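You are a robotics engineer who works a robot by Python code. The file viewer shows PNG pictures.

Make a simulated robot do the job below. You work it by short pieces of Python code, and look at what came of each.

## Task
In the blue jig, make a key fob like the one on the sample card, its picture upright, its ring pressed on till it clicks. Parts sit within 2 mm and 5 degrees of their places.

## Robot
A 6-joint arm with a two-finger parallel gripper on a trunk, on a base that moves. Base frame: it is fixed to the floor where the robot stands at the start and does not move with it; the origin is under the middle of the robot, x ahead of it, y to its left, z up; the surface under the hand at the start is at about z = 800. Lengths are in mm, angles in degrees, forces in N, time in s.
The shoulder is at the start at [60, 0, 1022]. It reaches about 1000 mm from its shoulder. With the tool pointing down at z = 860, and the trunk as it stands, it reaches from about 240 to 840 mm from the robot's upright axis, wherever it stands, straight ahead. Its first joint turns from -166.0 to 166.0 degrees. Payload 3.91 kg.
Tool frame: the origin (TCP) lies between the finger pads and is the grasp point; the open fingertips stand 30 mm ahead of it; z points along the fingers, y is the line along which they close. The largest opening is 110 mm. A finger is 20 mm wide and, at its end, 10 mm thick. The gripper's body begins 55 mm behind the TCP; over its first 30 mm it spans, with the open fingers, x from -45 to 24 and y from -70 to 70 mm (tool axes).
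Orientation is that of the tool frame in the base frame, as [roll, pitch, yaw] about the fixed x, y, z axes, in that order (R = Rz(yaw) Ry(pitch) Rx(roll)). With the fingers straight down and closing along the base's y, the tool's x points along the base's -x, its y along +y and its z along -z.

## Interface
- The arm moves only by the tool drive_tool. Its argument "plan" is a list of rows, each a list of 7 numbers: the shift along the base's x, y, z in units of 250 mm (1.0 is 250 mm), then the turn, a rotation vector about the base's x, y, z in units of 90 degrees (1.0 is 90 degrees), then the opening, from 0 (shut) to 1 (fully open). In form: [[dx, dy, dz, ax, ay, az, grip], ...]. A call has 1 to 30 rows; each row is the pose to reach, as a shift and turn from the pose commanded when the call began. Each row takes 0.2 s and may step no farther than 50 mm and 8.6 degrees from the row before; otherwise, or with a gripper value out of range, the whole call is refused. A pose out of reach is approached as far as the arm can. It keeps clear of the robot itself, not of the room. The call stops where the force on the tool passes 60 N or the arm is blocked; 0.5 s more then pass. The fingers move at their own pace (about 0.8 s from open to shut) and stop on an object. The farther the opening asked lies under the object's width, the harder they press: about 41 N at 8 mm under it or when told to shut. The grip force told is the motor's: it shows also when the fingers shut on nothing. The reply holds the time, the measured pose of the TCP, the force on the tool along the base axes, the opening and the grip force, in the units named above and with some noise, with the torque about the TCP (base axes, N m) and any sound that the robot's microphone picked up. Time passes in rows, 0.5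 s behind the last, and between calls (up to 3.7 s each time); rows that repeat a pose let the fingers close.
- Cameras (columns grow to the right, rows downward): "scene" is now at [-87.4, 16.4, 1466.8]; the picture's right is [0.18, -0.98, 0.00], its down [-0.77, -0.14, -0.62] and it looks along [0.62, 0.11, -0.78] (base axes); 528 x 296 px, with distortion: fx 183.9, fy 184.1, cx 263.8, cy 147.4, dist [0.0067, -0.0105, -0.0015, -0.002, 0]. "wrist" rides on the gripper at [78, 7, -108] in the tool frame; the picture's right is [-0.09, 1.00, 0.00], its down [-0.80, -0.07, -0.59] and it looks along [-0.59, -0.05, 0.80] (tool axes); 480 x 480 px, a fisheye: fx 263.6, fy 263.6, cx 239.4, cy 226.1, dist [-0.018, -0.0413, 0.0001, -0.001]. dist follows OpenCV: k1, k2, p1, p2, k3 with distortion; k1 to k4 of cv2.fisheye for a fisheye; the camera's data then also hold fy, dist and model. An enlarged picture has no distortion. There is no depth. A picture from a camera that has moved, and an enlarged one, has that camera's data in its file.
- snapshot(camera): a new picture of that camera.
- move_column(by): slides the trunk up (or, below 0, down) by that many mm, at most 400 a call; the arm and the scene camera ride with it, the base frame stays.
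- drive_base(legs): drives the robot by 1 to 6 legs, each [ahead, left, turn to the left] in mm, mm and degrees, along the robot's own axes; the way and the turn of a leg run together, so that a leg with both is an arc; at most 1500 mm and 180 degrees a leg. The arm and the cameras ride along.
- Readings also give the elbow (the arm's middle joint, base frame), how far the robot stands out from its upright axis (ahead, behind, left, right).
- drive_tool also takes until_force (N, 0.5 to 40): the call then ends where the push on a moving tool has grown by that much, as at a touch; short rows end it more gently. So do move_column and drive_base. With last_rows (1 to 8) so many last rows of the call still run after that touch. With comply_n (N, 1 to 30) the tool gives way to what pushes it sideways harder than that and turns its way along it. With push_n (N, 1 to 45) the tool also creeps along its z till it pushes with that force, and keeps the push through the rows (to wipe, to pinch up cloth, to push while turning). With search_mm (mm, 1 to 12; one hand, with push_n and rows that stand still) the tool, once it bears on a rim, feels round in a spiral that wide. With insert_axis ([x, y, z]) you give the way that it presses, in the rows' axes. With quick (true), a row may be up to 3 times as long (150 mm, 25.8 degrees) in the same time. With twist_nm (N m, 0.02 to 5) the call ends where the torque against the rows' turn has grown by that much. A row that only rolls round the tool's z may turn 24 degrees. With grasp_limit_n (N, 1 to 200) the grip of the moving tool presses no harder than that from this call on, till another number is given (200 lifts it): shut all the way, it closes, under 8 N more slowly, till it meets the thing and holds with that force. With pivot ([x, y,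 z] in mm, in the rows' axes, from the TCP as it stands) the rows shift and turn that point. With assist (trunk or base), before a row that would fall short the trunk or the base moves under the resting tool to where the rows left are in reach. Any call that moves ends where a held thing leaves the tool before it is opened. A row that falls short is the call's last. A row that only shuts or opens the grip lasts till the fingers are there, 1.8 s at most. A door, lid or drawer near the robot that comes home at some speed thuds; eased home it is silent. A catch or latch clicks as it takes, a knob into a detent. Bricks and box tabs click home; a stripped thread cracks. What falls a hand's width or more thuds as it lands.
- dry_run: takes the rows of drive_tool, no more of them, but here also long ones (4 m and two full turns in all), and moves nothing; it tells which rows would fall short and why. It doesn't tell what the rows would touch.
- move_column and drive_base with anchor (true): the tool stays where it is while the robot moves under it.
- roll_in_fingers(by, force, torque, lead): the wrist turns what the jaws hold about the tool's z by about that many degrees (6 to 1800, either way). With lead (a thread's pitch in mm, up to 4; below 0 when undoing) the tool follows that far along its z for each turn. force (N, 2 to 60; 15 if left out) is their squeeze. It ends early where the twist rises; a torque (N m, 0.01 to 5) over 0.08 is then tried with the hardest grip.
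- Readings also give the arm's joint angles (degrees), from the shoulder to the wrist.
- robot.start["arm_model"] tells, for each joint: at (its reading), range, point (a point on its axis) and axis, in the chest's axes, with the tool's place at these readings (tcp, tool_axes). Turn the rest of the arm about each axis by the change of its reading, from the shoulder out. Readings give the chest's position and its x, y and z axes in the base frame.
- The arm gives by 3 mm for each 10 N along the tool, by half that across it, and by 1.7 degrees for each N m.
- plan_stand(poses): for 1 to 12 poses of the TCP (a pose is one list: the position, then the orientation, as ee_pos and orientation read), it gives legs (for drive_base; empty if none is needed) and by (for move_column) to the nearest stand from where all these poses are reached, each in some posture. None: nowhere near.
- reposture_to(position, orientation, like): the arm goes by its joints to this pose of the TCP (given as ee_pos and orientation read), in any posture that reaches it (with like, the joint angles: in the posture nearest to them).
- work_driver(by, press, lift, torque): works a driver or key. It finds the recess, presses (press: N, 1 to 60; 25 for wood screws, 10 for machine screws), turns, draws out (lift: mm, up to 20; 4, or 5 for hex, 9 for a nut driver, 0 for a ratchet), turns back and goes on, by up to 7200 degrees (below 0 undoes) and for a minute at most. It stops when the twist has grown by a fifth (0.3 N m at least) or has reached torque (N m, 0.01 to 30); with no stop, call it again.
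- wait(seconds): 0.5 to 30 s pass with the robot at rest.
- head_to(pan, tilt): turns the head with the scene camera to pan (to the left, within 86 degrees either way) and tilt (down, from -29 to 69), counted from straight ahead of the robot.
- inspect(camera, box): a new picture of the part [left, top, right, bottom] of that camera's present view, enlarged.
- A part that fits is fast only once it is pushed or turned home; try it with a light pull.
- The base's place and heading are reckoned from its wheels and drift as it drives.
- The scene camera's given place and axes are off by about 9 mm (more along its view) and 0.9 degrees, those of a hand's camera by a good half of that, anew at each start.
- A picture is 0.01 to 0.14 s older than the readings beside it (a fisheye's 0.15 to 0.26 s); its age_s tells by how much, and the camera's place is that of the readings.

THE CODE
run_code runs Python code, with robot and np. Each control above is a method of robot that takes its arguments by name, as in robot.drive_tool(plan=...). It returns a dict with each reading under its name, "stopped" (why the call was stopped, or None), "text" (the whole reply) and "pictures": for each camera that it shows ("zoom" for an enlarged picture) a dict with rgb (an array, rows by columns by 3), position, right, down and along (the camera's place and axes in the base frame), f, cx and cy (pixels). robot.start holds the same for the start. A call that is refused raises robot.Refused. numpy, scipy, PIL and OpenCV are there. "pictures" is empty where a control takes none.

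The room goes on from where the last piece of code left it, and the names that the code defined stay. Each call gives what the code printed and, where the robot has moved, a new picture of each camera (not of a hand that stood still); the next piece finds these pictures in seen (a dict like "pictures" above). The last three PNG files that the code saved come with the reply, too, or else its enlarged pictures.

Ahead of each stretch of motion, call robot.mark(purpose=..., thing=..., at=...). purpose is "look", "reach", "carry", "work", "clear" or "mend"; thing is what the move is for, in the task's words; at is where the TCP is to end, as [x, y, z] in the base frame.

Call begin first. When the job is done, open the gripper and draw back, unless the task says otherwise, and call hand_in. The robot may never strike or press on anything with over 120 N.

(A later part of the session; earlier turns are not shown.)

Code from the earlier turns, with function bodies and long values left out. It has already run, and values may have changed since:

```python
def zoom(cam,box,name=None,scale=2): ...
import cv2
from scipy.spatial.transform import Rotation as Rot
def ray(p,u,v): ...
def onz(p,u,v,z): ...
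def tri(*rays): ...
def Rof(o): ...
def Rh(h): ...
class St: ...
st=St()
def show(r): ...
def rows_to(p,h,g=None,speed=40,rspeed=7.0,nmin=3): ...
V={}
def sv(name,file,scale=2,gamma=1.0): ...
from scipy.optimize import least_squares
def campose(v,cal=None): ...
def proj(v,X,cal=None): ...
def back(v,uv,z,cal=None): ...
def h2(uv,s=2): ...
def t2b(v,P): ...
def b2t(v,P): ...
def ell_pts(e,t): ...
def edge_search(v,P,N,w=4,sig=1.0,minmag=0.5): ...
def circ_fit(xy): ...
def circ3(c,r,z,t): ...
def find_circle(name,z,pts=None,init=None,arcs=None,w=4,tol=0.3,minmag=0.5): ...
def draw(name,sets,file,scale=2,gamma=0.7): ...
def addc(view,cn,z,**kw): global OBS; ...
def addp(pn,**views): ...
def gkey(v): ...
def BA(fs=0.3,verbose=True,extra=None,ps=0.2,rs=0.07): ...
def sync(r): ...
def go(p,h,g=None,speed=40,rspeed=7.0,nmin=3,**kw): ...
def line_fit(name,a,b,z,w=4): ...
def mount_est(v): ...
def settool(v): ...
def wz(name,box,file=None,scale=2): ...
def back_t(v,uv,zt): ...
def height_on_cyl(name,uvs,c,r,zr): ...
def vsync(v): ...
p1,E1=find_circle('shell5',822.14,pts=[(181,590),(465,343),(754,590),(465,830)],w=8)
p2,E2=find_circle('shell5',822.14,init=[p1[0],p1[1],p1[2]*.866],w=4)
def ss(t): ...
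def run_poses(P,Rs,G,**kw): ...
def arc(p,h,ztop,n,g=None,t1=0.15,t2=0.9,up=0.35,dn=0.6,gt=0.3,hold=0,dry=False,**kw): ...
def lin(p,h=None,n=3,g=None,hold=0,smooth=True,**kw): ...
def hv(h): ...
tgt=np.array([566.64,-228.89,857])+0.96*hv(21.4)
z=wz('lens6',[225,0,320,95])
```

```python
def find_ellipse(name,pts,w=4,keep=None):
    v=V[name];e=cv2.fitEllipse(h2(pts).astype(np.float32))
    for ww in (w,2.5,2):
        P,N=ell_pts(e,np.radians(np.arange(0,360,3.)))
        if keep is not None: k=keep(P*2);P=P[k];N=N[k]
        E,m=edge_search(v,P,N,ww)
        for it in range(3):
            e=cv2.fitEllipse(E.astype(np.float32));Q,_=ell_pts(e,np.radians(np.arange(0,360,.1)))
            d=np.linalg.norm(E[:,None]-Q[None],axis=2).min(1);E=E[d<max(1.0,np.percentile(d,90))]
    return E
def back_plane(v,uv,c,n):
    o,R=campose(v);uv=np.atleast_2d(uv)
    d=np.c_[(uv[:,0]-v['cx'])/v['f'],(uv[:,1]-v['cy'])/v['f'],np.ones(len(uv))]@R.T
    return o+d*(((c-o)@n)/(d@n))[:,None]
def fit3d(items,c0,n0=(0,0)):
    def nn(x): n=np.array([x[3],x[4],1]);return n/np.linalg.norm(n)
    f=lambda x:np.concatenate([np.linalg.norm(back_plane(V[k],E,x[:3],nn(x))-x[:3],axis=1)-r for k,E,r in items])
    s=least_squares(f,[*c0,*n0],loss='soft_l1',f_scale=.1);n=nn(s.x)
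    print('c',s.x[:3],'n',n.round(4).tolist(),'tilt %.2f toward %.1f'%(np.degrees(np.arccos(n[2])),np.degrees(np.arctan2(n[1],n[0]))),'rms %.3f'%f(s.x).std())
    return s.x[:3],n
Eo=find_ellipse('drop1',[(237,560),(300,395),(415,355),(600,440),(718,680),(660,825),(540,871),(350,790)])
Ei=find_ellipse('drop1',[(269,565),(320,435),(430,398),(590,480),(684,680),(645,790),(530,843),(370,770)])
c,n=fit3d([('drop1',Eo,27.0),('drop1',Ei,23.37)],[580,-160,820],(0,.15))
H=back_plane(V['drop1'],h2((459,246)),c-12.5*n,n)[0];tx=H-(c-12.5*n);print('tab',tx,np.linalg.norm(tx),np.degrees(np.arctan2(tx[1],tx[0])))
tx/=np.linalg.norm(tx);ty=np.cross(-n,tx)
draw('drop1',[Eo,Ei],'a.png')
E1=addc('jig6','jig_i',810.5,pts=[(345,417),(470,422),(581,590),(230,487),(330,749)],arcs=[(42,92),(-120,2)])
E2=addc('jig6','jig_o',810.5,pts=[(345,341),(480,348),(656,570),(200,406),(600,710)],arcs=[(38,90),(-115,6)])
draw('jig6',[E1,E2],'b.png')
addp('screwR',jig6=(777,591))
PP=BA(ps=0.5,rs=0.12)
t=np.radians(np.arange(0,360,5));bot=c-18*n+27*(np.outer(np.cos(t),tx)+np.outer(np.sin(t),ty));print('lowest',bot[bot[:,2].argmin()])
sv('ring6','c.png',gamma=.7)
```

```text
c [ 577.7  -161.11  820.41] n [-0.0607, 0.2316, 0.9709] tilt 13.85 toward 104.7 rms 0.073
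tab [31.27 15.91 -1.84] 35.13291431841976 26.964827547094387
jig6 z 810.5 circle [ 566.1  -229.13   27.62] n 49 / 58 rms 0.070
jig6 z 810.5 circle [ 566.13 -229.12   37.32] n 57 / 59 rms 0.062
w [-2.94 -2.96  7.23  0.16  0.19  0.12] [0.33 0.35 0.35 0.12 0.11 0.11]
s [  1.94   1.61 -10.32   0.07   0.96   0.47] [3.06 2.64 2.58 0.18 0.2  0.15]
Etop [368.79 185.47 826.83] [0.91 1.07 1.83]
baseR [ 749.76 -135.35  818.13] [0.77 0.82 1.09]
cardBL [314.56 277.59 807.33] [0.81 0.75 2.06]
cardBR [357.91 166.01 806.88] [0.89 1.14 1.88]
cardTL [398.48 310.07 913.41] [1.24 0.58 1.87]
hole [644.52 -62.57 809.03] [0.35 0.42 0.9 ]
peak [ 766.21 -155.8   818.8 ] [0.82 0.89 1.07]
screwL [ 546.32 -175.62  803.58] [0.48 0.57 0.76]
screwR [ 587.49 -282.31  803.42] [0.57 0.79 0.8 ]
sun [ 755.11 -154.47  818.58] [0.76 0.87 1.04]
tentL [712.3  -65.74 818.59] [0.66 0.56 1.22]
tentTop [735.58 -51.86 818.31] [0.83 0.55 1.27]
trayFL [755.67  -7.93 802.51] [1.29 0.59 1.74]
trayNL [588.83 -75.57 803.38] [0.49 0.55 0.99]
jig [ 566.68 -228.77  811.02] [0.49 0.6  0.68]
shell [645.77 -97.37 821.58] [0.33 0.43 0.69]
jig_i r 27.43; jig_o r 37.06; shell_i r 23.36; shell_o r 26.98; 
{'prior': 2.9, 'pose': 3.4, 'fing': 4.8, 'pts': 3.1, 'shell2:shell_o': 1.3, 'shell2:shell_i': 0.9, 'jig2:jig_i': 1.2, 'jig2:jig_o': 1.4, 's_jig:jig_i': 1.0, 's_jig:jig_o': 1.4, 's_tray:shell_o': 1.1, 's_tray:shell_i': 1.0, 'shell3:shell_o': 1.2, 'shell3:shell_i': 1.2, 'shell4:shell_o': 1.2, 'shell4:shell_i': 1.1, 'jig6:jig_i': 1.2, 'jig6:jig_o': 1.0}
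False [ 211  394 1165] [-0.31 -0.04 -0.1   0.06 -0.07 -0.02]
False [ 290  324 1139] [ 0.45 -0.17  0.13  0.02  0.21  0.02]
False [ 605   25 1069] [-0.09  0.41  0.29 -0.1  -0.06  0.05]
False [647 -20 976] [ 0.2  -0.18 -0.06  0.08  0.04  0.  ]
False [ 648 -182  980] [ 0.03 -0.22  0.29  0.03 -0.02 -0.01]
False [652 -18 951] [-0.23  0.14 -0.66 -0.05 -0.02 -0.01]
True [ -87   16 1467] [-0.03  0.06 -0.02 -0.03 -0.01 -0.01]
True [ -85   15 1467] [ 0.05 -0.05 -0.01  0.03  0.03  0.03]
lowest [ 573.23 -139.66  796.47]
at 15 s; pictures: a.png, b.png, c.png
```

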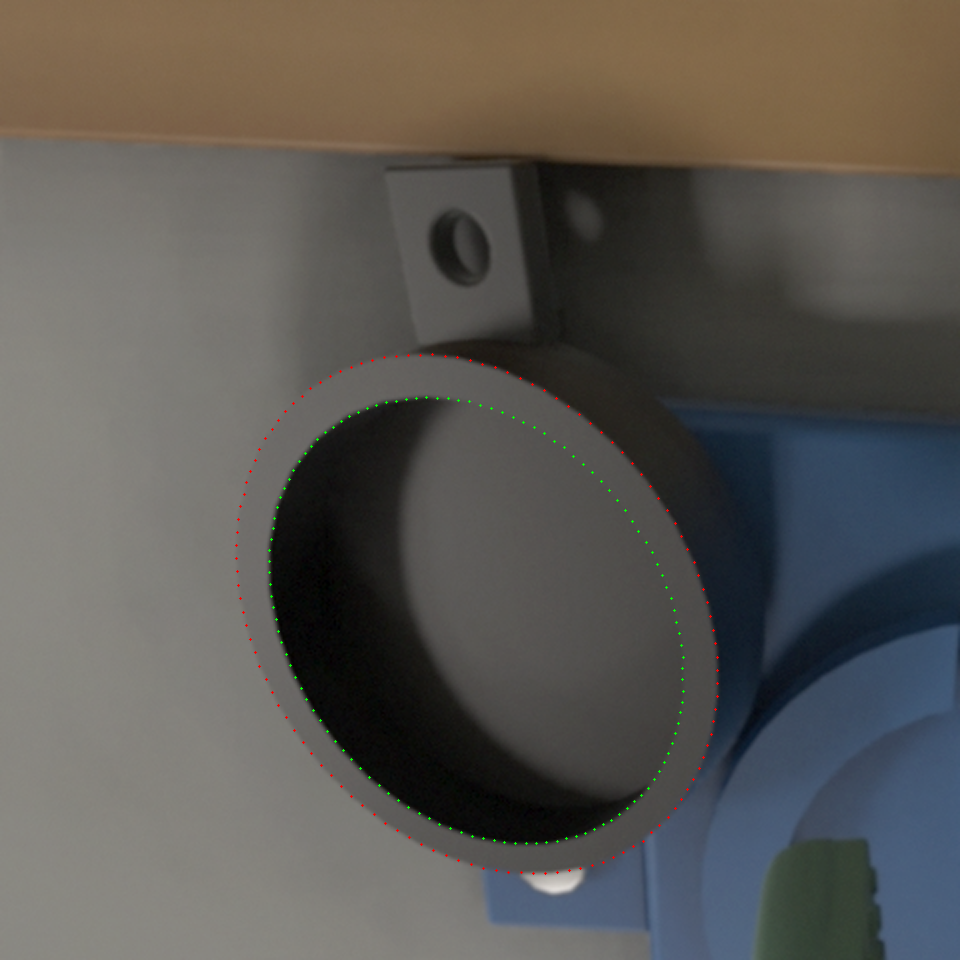

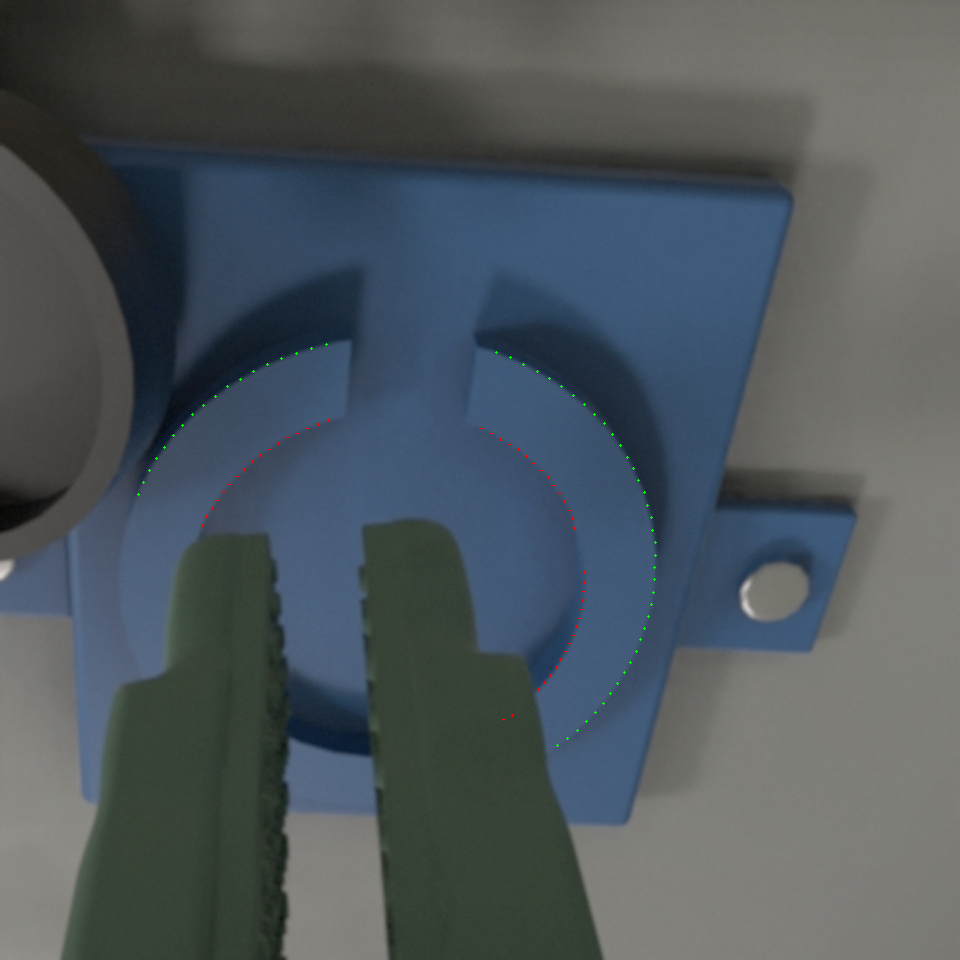

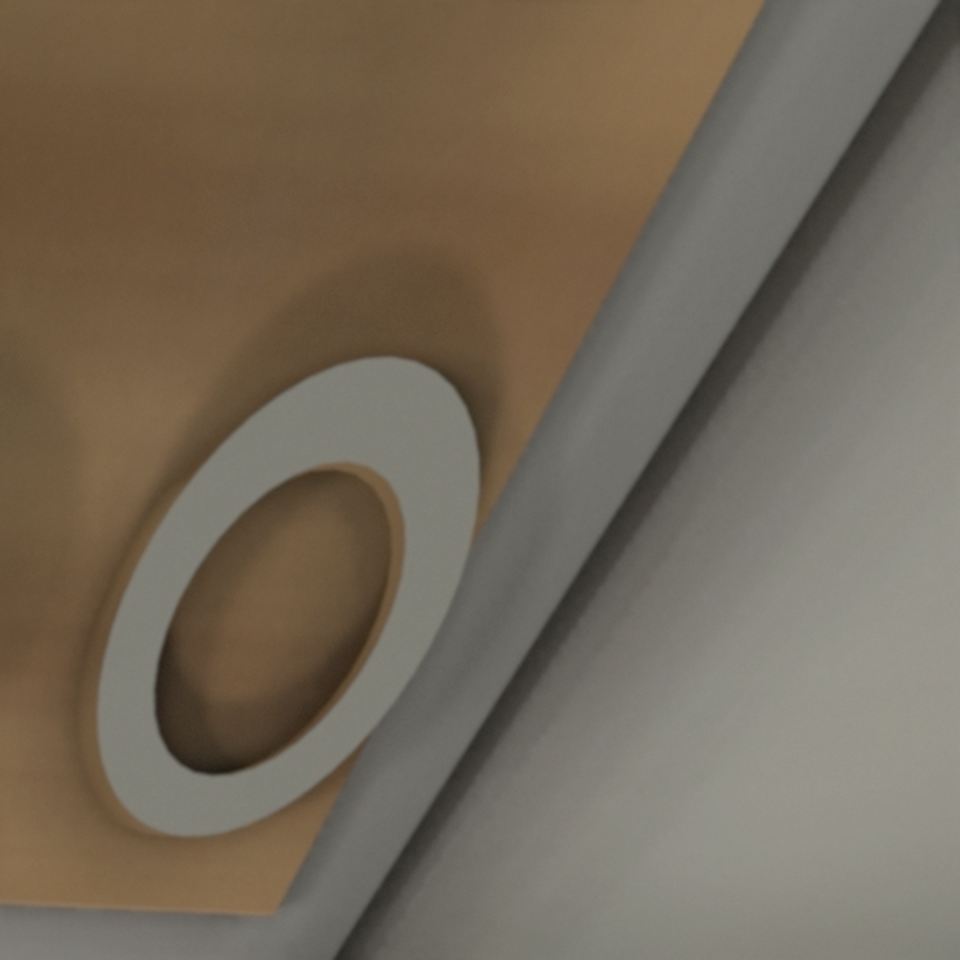

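```python
def Rh(h): return h if isinstance(h,Rot) else Rot.from_euler('xyz',[180,0,h],degrees=True)
Rg=Rot.from_matrix(np.array([tx,ty,-n]).T);print(Rg.as_euler('xyz',degrees=True))
cg=c+np.array([.3,.2,.4])
st.p=np.array([577.1,-213.6,871.4])
robot.mark(purpose='mend',thing='black shell that slipped from the fingers',at=[float(x) for x in cg+19.5*n])
r=arc(cg+41.5*n,Rg,873,8,g=66/110,t1=0,t2=.85,gt=0,hold=1)
z=wz('drop2',[180,105,310,235]);print(z['ee'],z['ori']);sv('drop2','a.png',gamma=.6)
```

```text
[166.47   3.    26.96]
{'stopped': None, 'time_s': 17.3, 'ee_pos': [574.4, -151.4, 860.5], 'orientation': [166.6, 2.8, 27.1], 'ft_force': [0.0, 0.5, -0.7], 'wrist_torque': [0.05, 0.02, -0.04], 'width': 65.8, 'gripper_force': 0.1, 'joint angles': [5.0, 48.1, 0.0, 89.9, -20.7, 39.0, 163.5], 'chest position': [1.9, 0.6, 1020.9]}
[ 576.03 -150.42  861.14] [166.6    2.92  26.99]
at 17 s; pictures: scene, wrist, a.png
```

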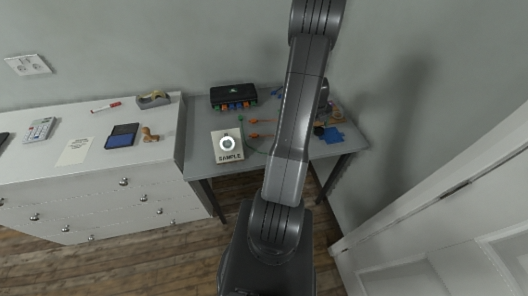

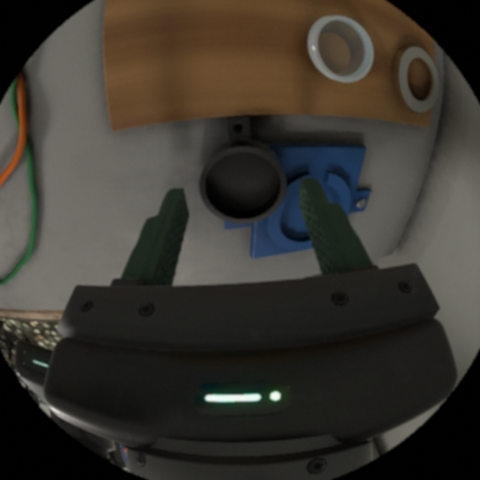

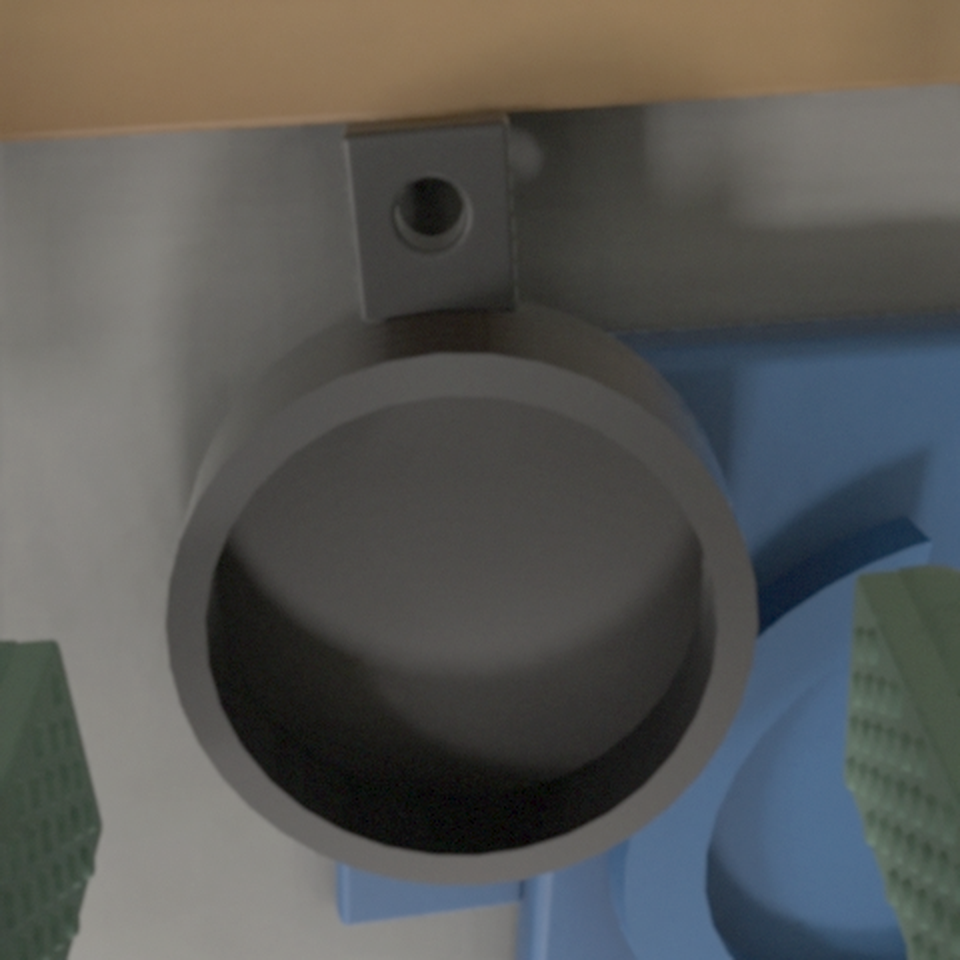

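```python
Eo2=find_ellipse('drop2',[(167,620),(260,425),(465,353),(680,440),(758,620),(680,800),(460,885),(260,810)])
Ei2=find_ellipse('drop2',[(207,620),(290,455),(465,396),(640,460),(717,620),(650,778),(460,854),(280,785)])
c2,n2=fit3d([('drop2',Eo2,27.0),('drop2',Ei2,23.37)],c,(0,.15))
v=V['drop2'];ct=b2t(v,c2);print(ct,Rof(v['ori']).inv().apply(n2))
z=wz('lens7',[298,8,382,92],'a.png');z=wz('ring7',[378,38,458,118],'b.png')
```

```text
c [ 578.18 -160.5   819.83] n [-0.0518, 0.235, 0.9706] tilt 13.92 toward 102.4 rms 0.054
[-0.56  0.1  42.57] [ 0.01 -0.   -1.  ]
at 17 s; pictures: a.png, b.png
```

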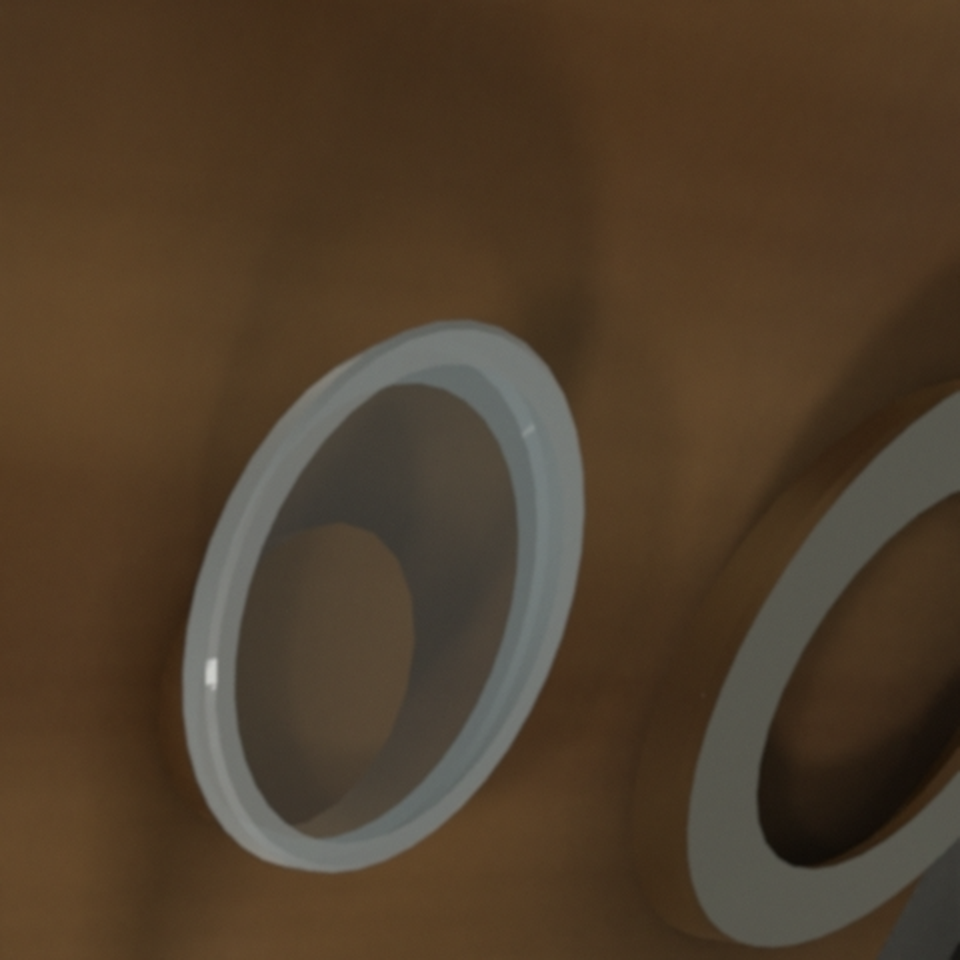

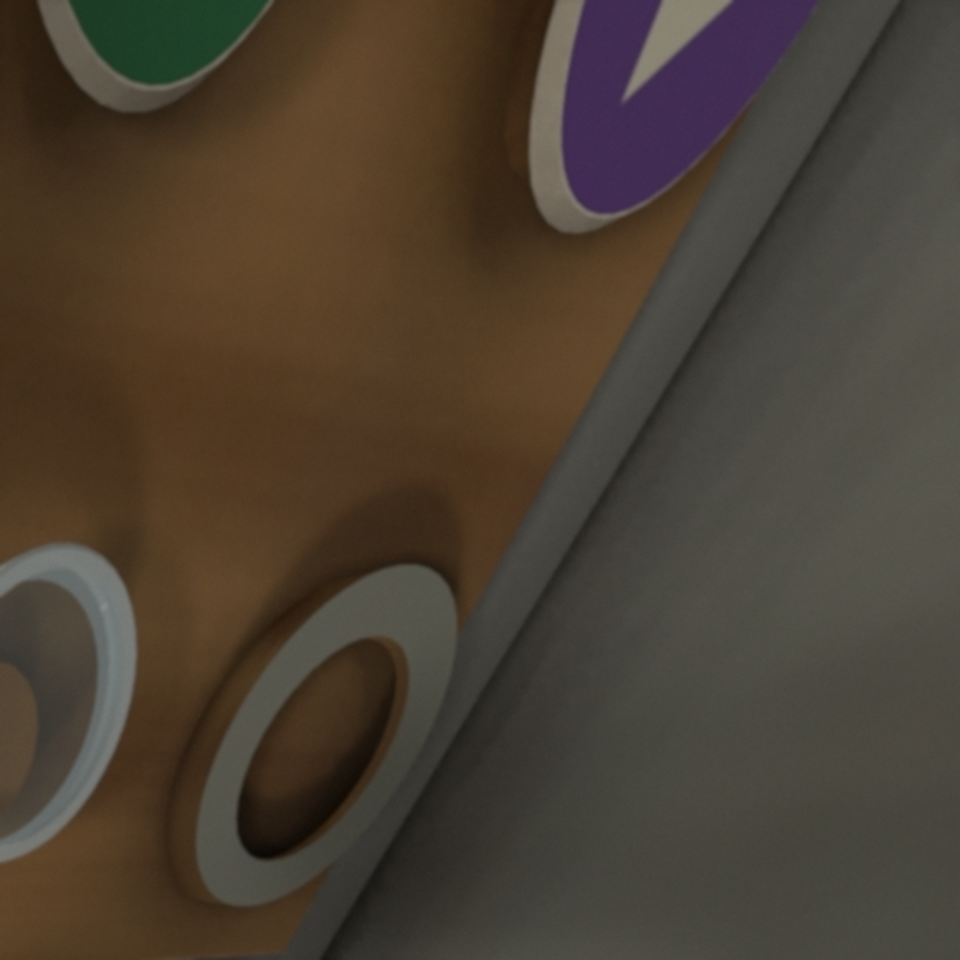

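```python
r=lin(st.p+st.R.apply([-0.4,0.1,23.0]),n=4)
r=lin(st.p,n=1,g=0,grasp_limit_n=200)
def in_hand(name,rads,zt,box=[170,115,320,265],w=8,arcs=None):
    v=wz(name,box);t=np.radians(np.arange(0,360,3.) if arcs is None else np.concatenate([np.arange(a,b,3.) for a,b in arcs]));items=[]
    for rr in rads:
        p=np.array([0,0,rr]) if not items else np.array([p[0],p[1],p[2]*rr/items[-1][2]])
        for ww in (w if not items else 4,3,2):
            P=proj(v,t2b(v,circ3(p,p[2],zt,t)));T=proj(v,t2b(v,circ3(p,p[2],zt,t+.01)))-P;T/=np.linalg.norm(T,axis=1)[:,None]
            E,m=edge_search(v,P,np.c_[T[:,1],-T[:,0]],ww);p,res=circ_fit(back_t(v,E,zt)[:,:2])
        items.append((name,E[abs(res)<.3],rr))
    n0=-Rof(v['ori']).apply([0,0,1]);cc,nn=fit3d(items,t2b(v,[0,0,zt]),n0[:2]/n0[2])
    print('in tool',b2t(v,cc),'tilt',np.degrees(Rof(v['ori']).inv().apply(nn)[:2]),[len(i[1]) for i in items]);return items
it=in_hand('held1',[27,23.37],19.6);draw('held1',[i[1] for i in it],'a.png')
```

```text
{'stopped': None, 'time_s': 18.4, 'ee_pos': [575.4, -157.8, 840.7], 'orientation': [166.7, 2.9, 27.0], 'ft_force': [-0.4, -0.2, 4.6], 'wrist_torque': [0.16, 0.09, 0.05], 'width': 65.7, 'gripper_force': 0.0, 'joint angles': [5.6, 50.7, 0.0, 89.6, -21.7, 36.7, 164.1], 'chest position': [1.5, 0.6, 1021.0]}
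{'stopped': None, 'time_s': 19.7, 'ee_pos': [576.9, -157.2, 839.0], 'orientation': [166.3, 2.8, 26.9], 'ft_force': [0.8, -0.4, 1.3], 'wrist_torque': [0.0, -0.03, -0.02], 'width': 52.9, 'gripper_force': 41.4, 'joint angles': [5.5, 50.7, 0.0, 89.8, -22.3, 36.4, 164.8], 'chest position': [1.7, 0.6, 1020.9]}
>> mean force: [-0.45, 0.13, 3.27]
c [ 577.88 -161.97  820.88] n [-0.0572, 0.2347, 0.9704] tilt 13.98 toward 103.7 rms 0.103
in tool [-0.77 -0.06 19.34] tilt [0.39 0.01] [109, 115]
at 20 s; pictures: scene, wrist, a.png
```

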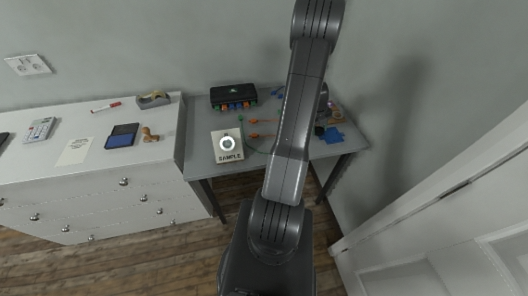

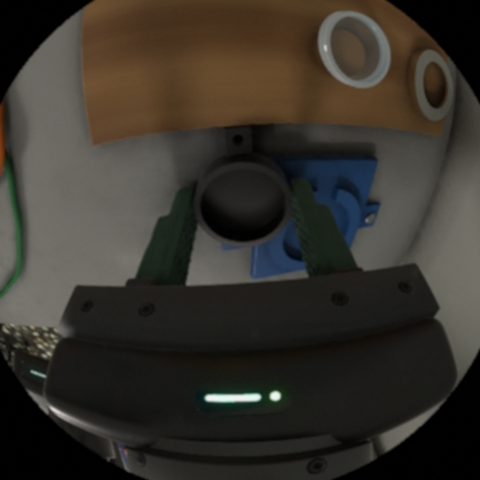

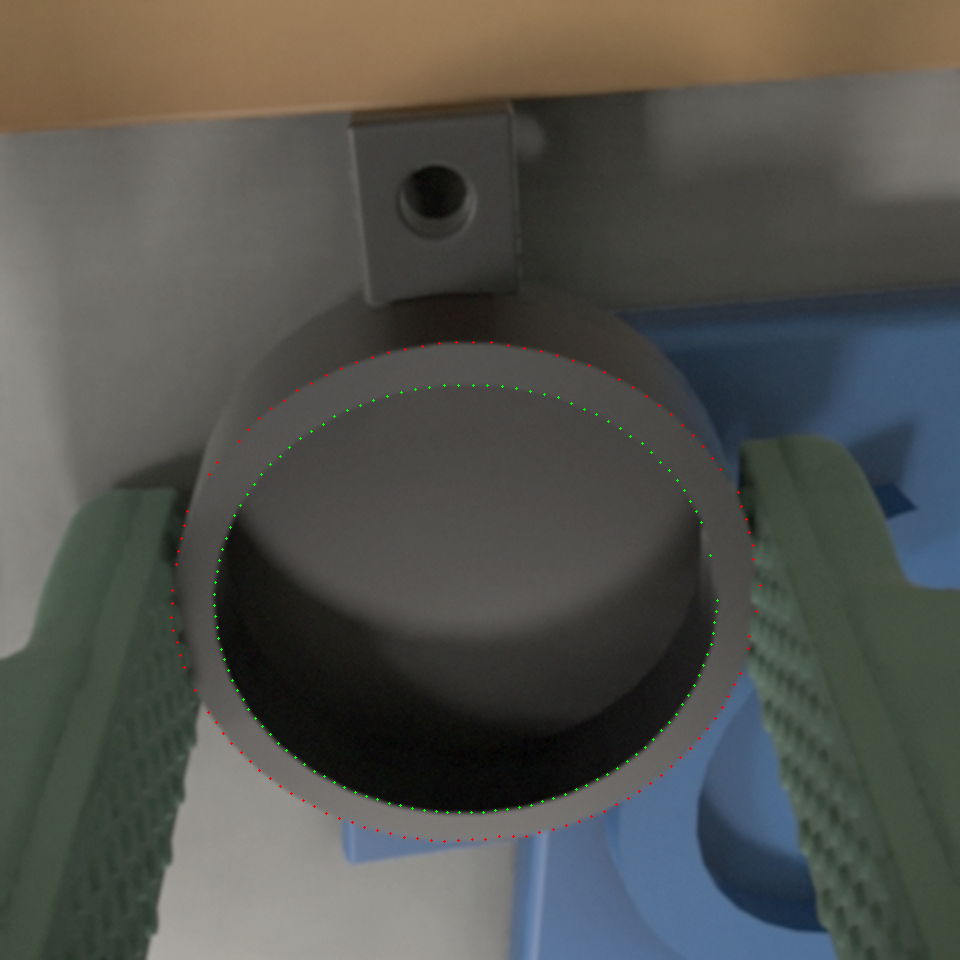

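```python
robot.mark(purpose='carry',thing='black shell into the blue jig',at=[567.3,-228.5,843])
Rmid=Rot.from_rotvec((Rh(21.4)*st.R.inv()).as_rotvec()*0.3)*st.R
r=lin(st.p+np.array([-1,-3,17]),h=Rmid,n=3)
it=in_hand('held2',[27,23.37],19.6);draw('held2',[i[1] for i in it],'a.png')
```

```text
{'stopped': None, 'time_s': 20.6, 'ee_pos': [575.5, -159.7, 856.0], 'orientation': [170.2, 1.6, 25.5], 'ft_force': [0.3, 0.4, 0.5], 'wrist_torque': [-0.04, 0.0, 0.0], 'width': 52.9, 'gripper_force': 40.9, 'joint angles': [7.0, 48.9, 0.0, 87.3, -14.1, 40.7, 157.9], 'chest position': [1.8, 0.5, 1020.9]}
c [ 576.66 -163.09  835.93] n [-0.0397, 0.1696, 0.9847] tilt 10.03 toward 103.2 rms 0.099
in tool [-0.8  -0.05 19.36] tilt [0.44 0.  ] [108, 120]
at 21 s; pictures: scene, wrist, a.png
```

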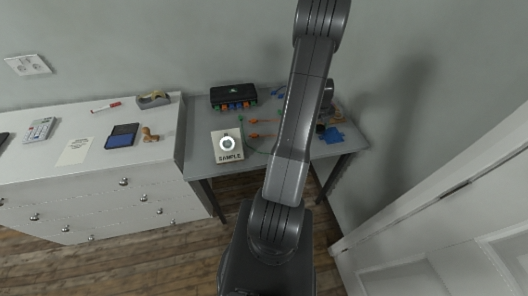

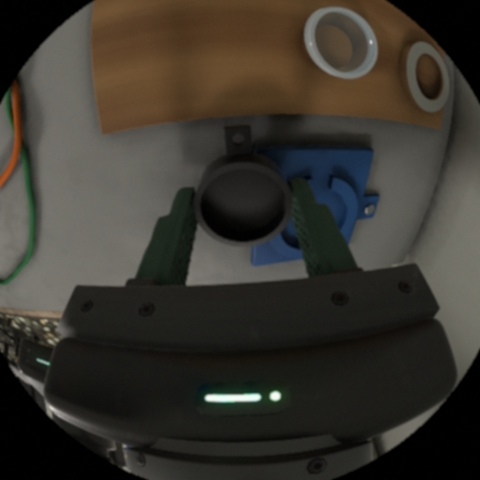

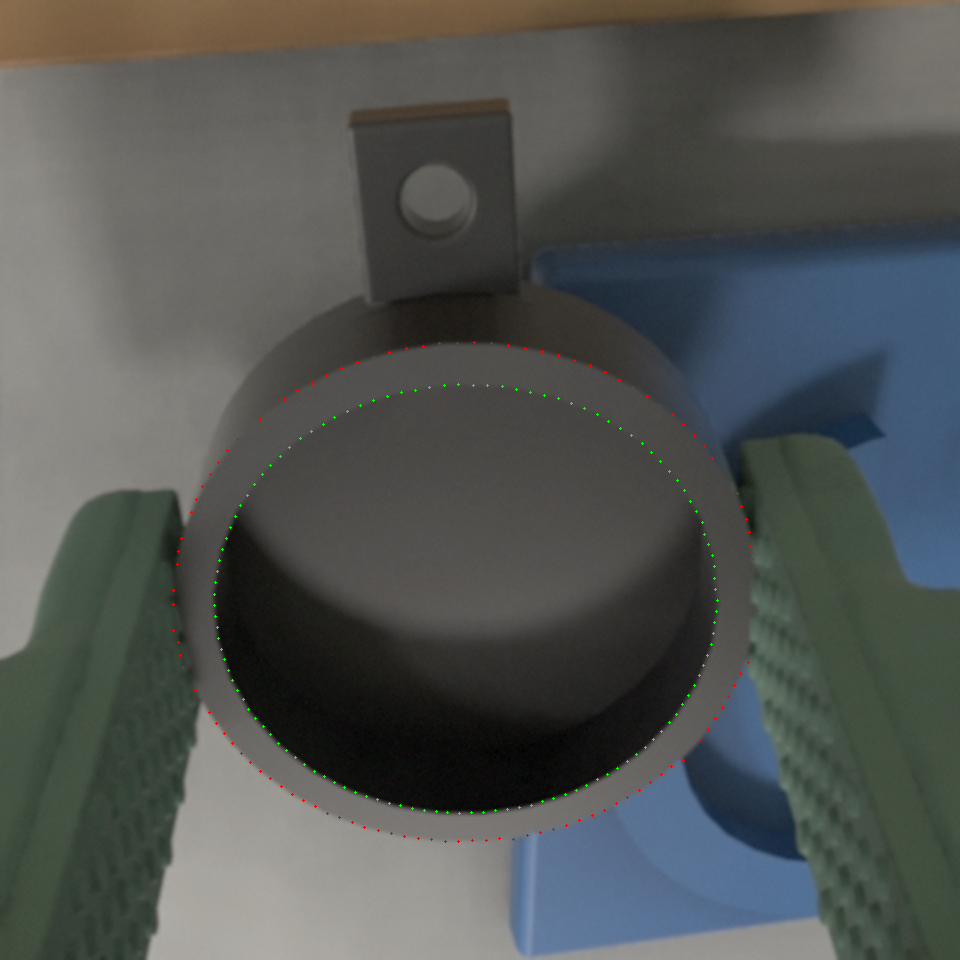

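```python
v=V['held2'];Ht=back_t(v,h2((438,201)),19.6+12.5)[0];print(Ht)
tgt=np.array([566.6,-228.9,852.5])+0.95*hv(21.4)
r=arc(tgt,21.4,861,9,t1=0,t2=.8,up=.3,dn=.6,hold=1)
it=in_hand('held3',[27,23.37],19.6,box=[135,85,355,305]);draw('held3',[i[1] for i in it],'a.png');print(V['held3']['ee'],V['held3']['ori'])
z=wz('h3b',[175,100,315,240],'b.png')
```

```text
[34.02  0.53 32.1 ]
{'stopped': None, 'time_s': 22.7, 'ee_pos': [566.2, -227.9, 852.4], 'orientation': [179.8, -0.1, 21.3], 'ft_force': [0.2, -0.2, 0.0], 'wrist_torque': [0.02, -0.03, 0.01], 'width': 52.9, 'gripper_force': 41.0, 'joint angles': [17.5, 51.6, 0.0, 78.5, -0.1, 49.5, 141.3], 'chest position': [1.9, 0.2, 1020.9]}
c [ 565.36 -227.87  827.87] n [-0.0794, 0.0008, 0.9968] tilt 4.56 toward 179.5 rms 0.336
in tool [-1.3   0.1  22.74] tilt [-3.92 -1.44] [43, 32]
[ 566.39 -227.25  850.61] [179.75  -0.3   21.21]
at 23 s; pictures: scene, wrist, a.png, b.png
```

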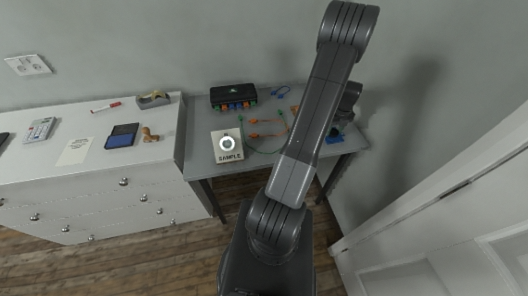

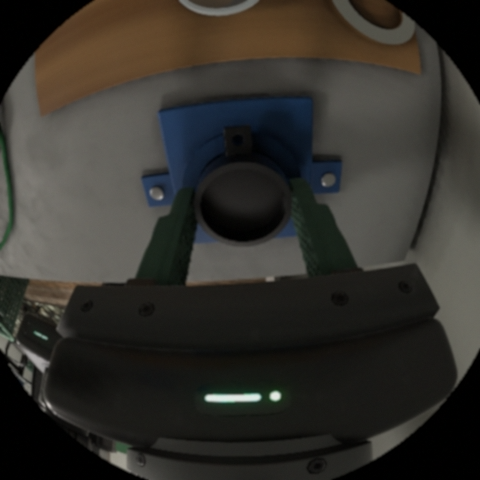

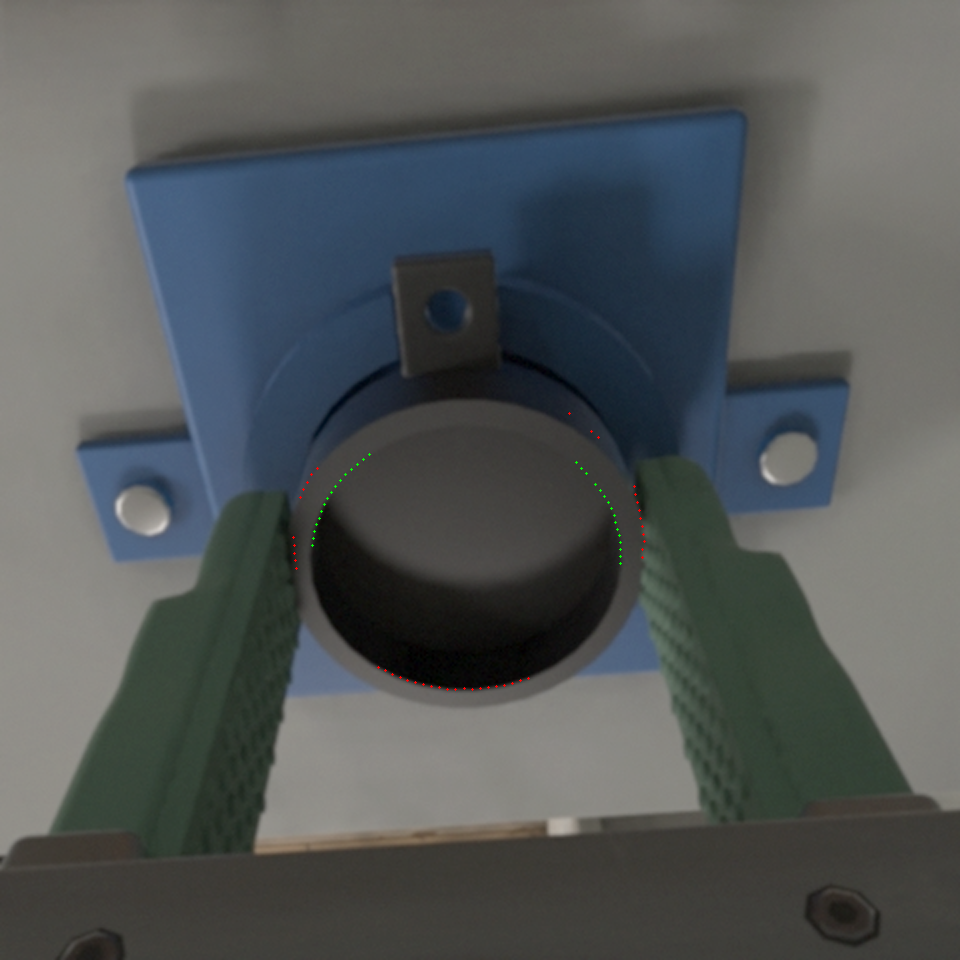

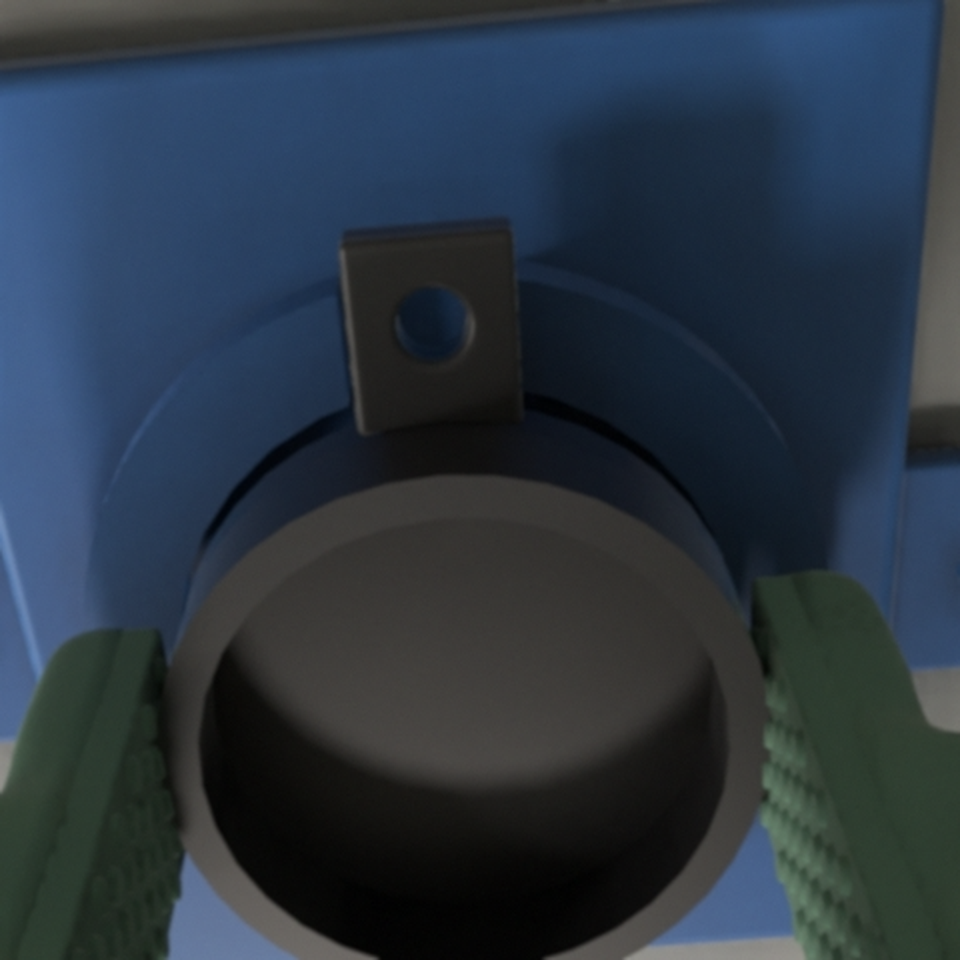

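```python
it=in_hand('held3b',[27,23.37],19.6,w=5)
v=V['h3b']
E1=addc('h3b','jig_i',810.5,pts=[(203,540),(270,452),(340,409),(540,395),(630,436),(690,495)],arcs=[(42,85),(-45,0)],w=2)
E2=addc('h3b','jig_o',810.5,pts=[(120,470),(200,373),(330,296),(540,282),(680,335),(780,440)],arcs=[(36,85),(-45,5)],w=2)
draw('h3b',[E1,E2],'a.png',gamma=.5)
wz('sl8',[115,152,195,232],'b.png');wz('sr8',[288,140,368,220],'c.png')
print(back(V['held3'],h2([(142,510),(789,459)]),803.5),PP['screwL'],PP['screwR'])
```

```text
c [ 565.71 -227.56  831.14] n [0.0025, 0.0056, 1.0] tilt 0.35 toward 65.9 rms 0.080
in tool [-0.84 -0.04 19.47] tilt [0.55 0.  ] [107, 120]
h3b z 810.5 circle [ 565.45 -227.43   27.22] n 26 / 30 rms 0.070
h3b z 810.5 circle [ 565.81 -227.26   36.4 ] n 31 / 34 rms 0.052
[[ 545.56 -174.34  803.5 ]
 [ 586.09 -280.11  803.5 ]] [ 546.32 -175.62  803.58] [ 587.49 -282.31  803.42]
at 23 s; pictures: a.png, b.png, c.png
```

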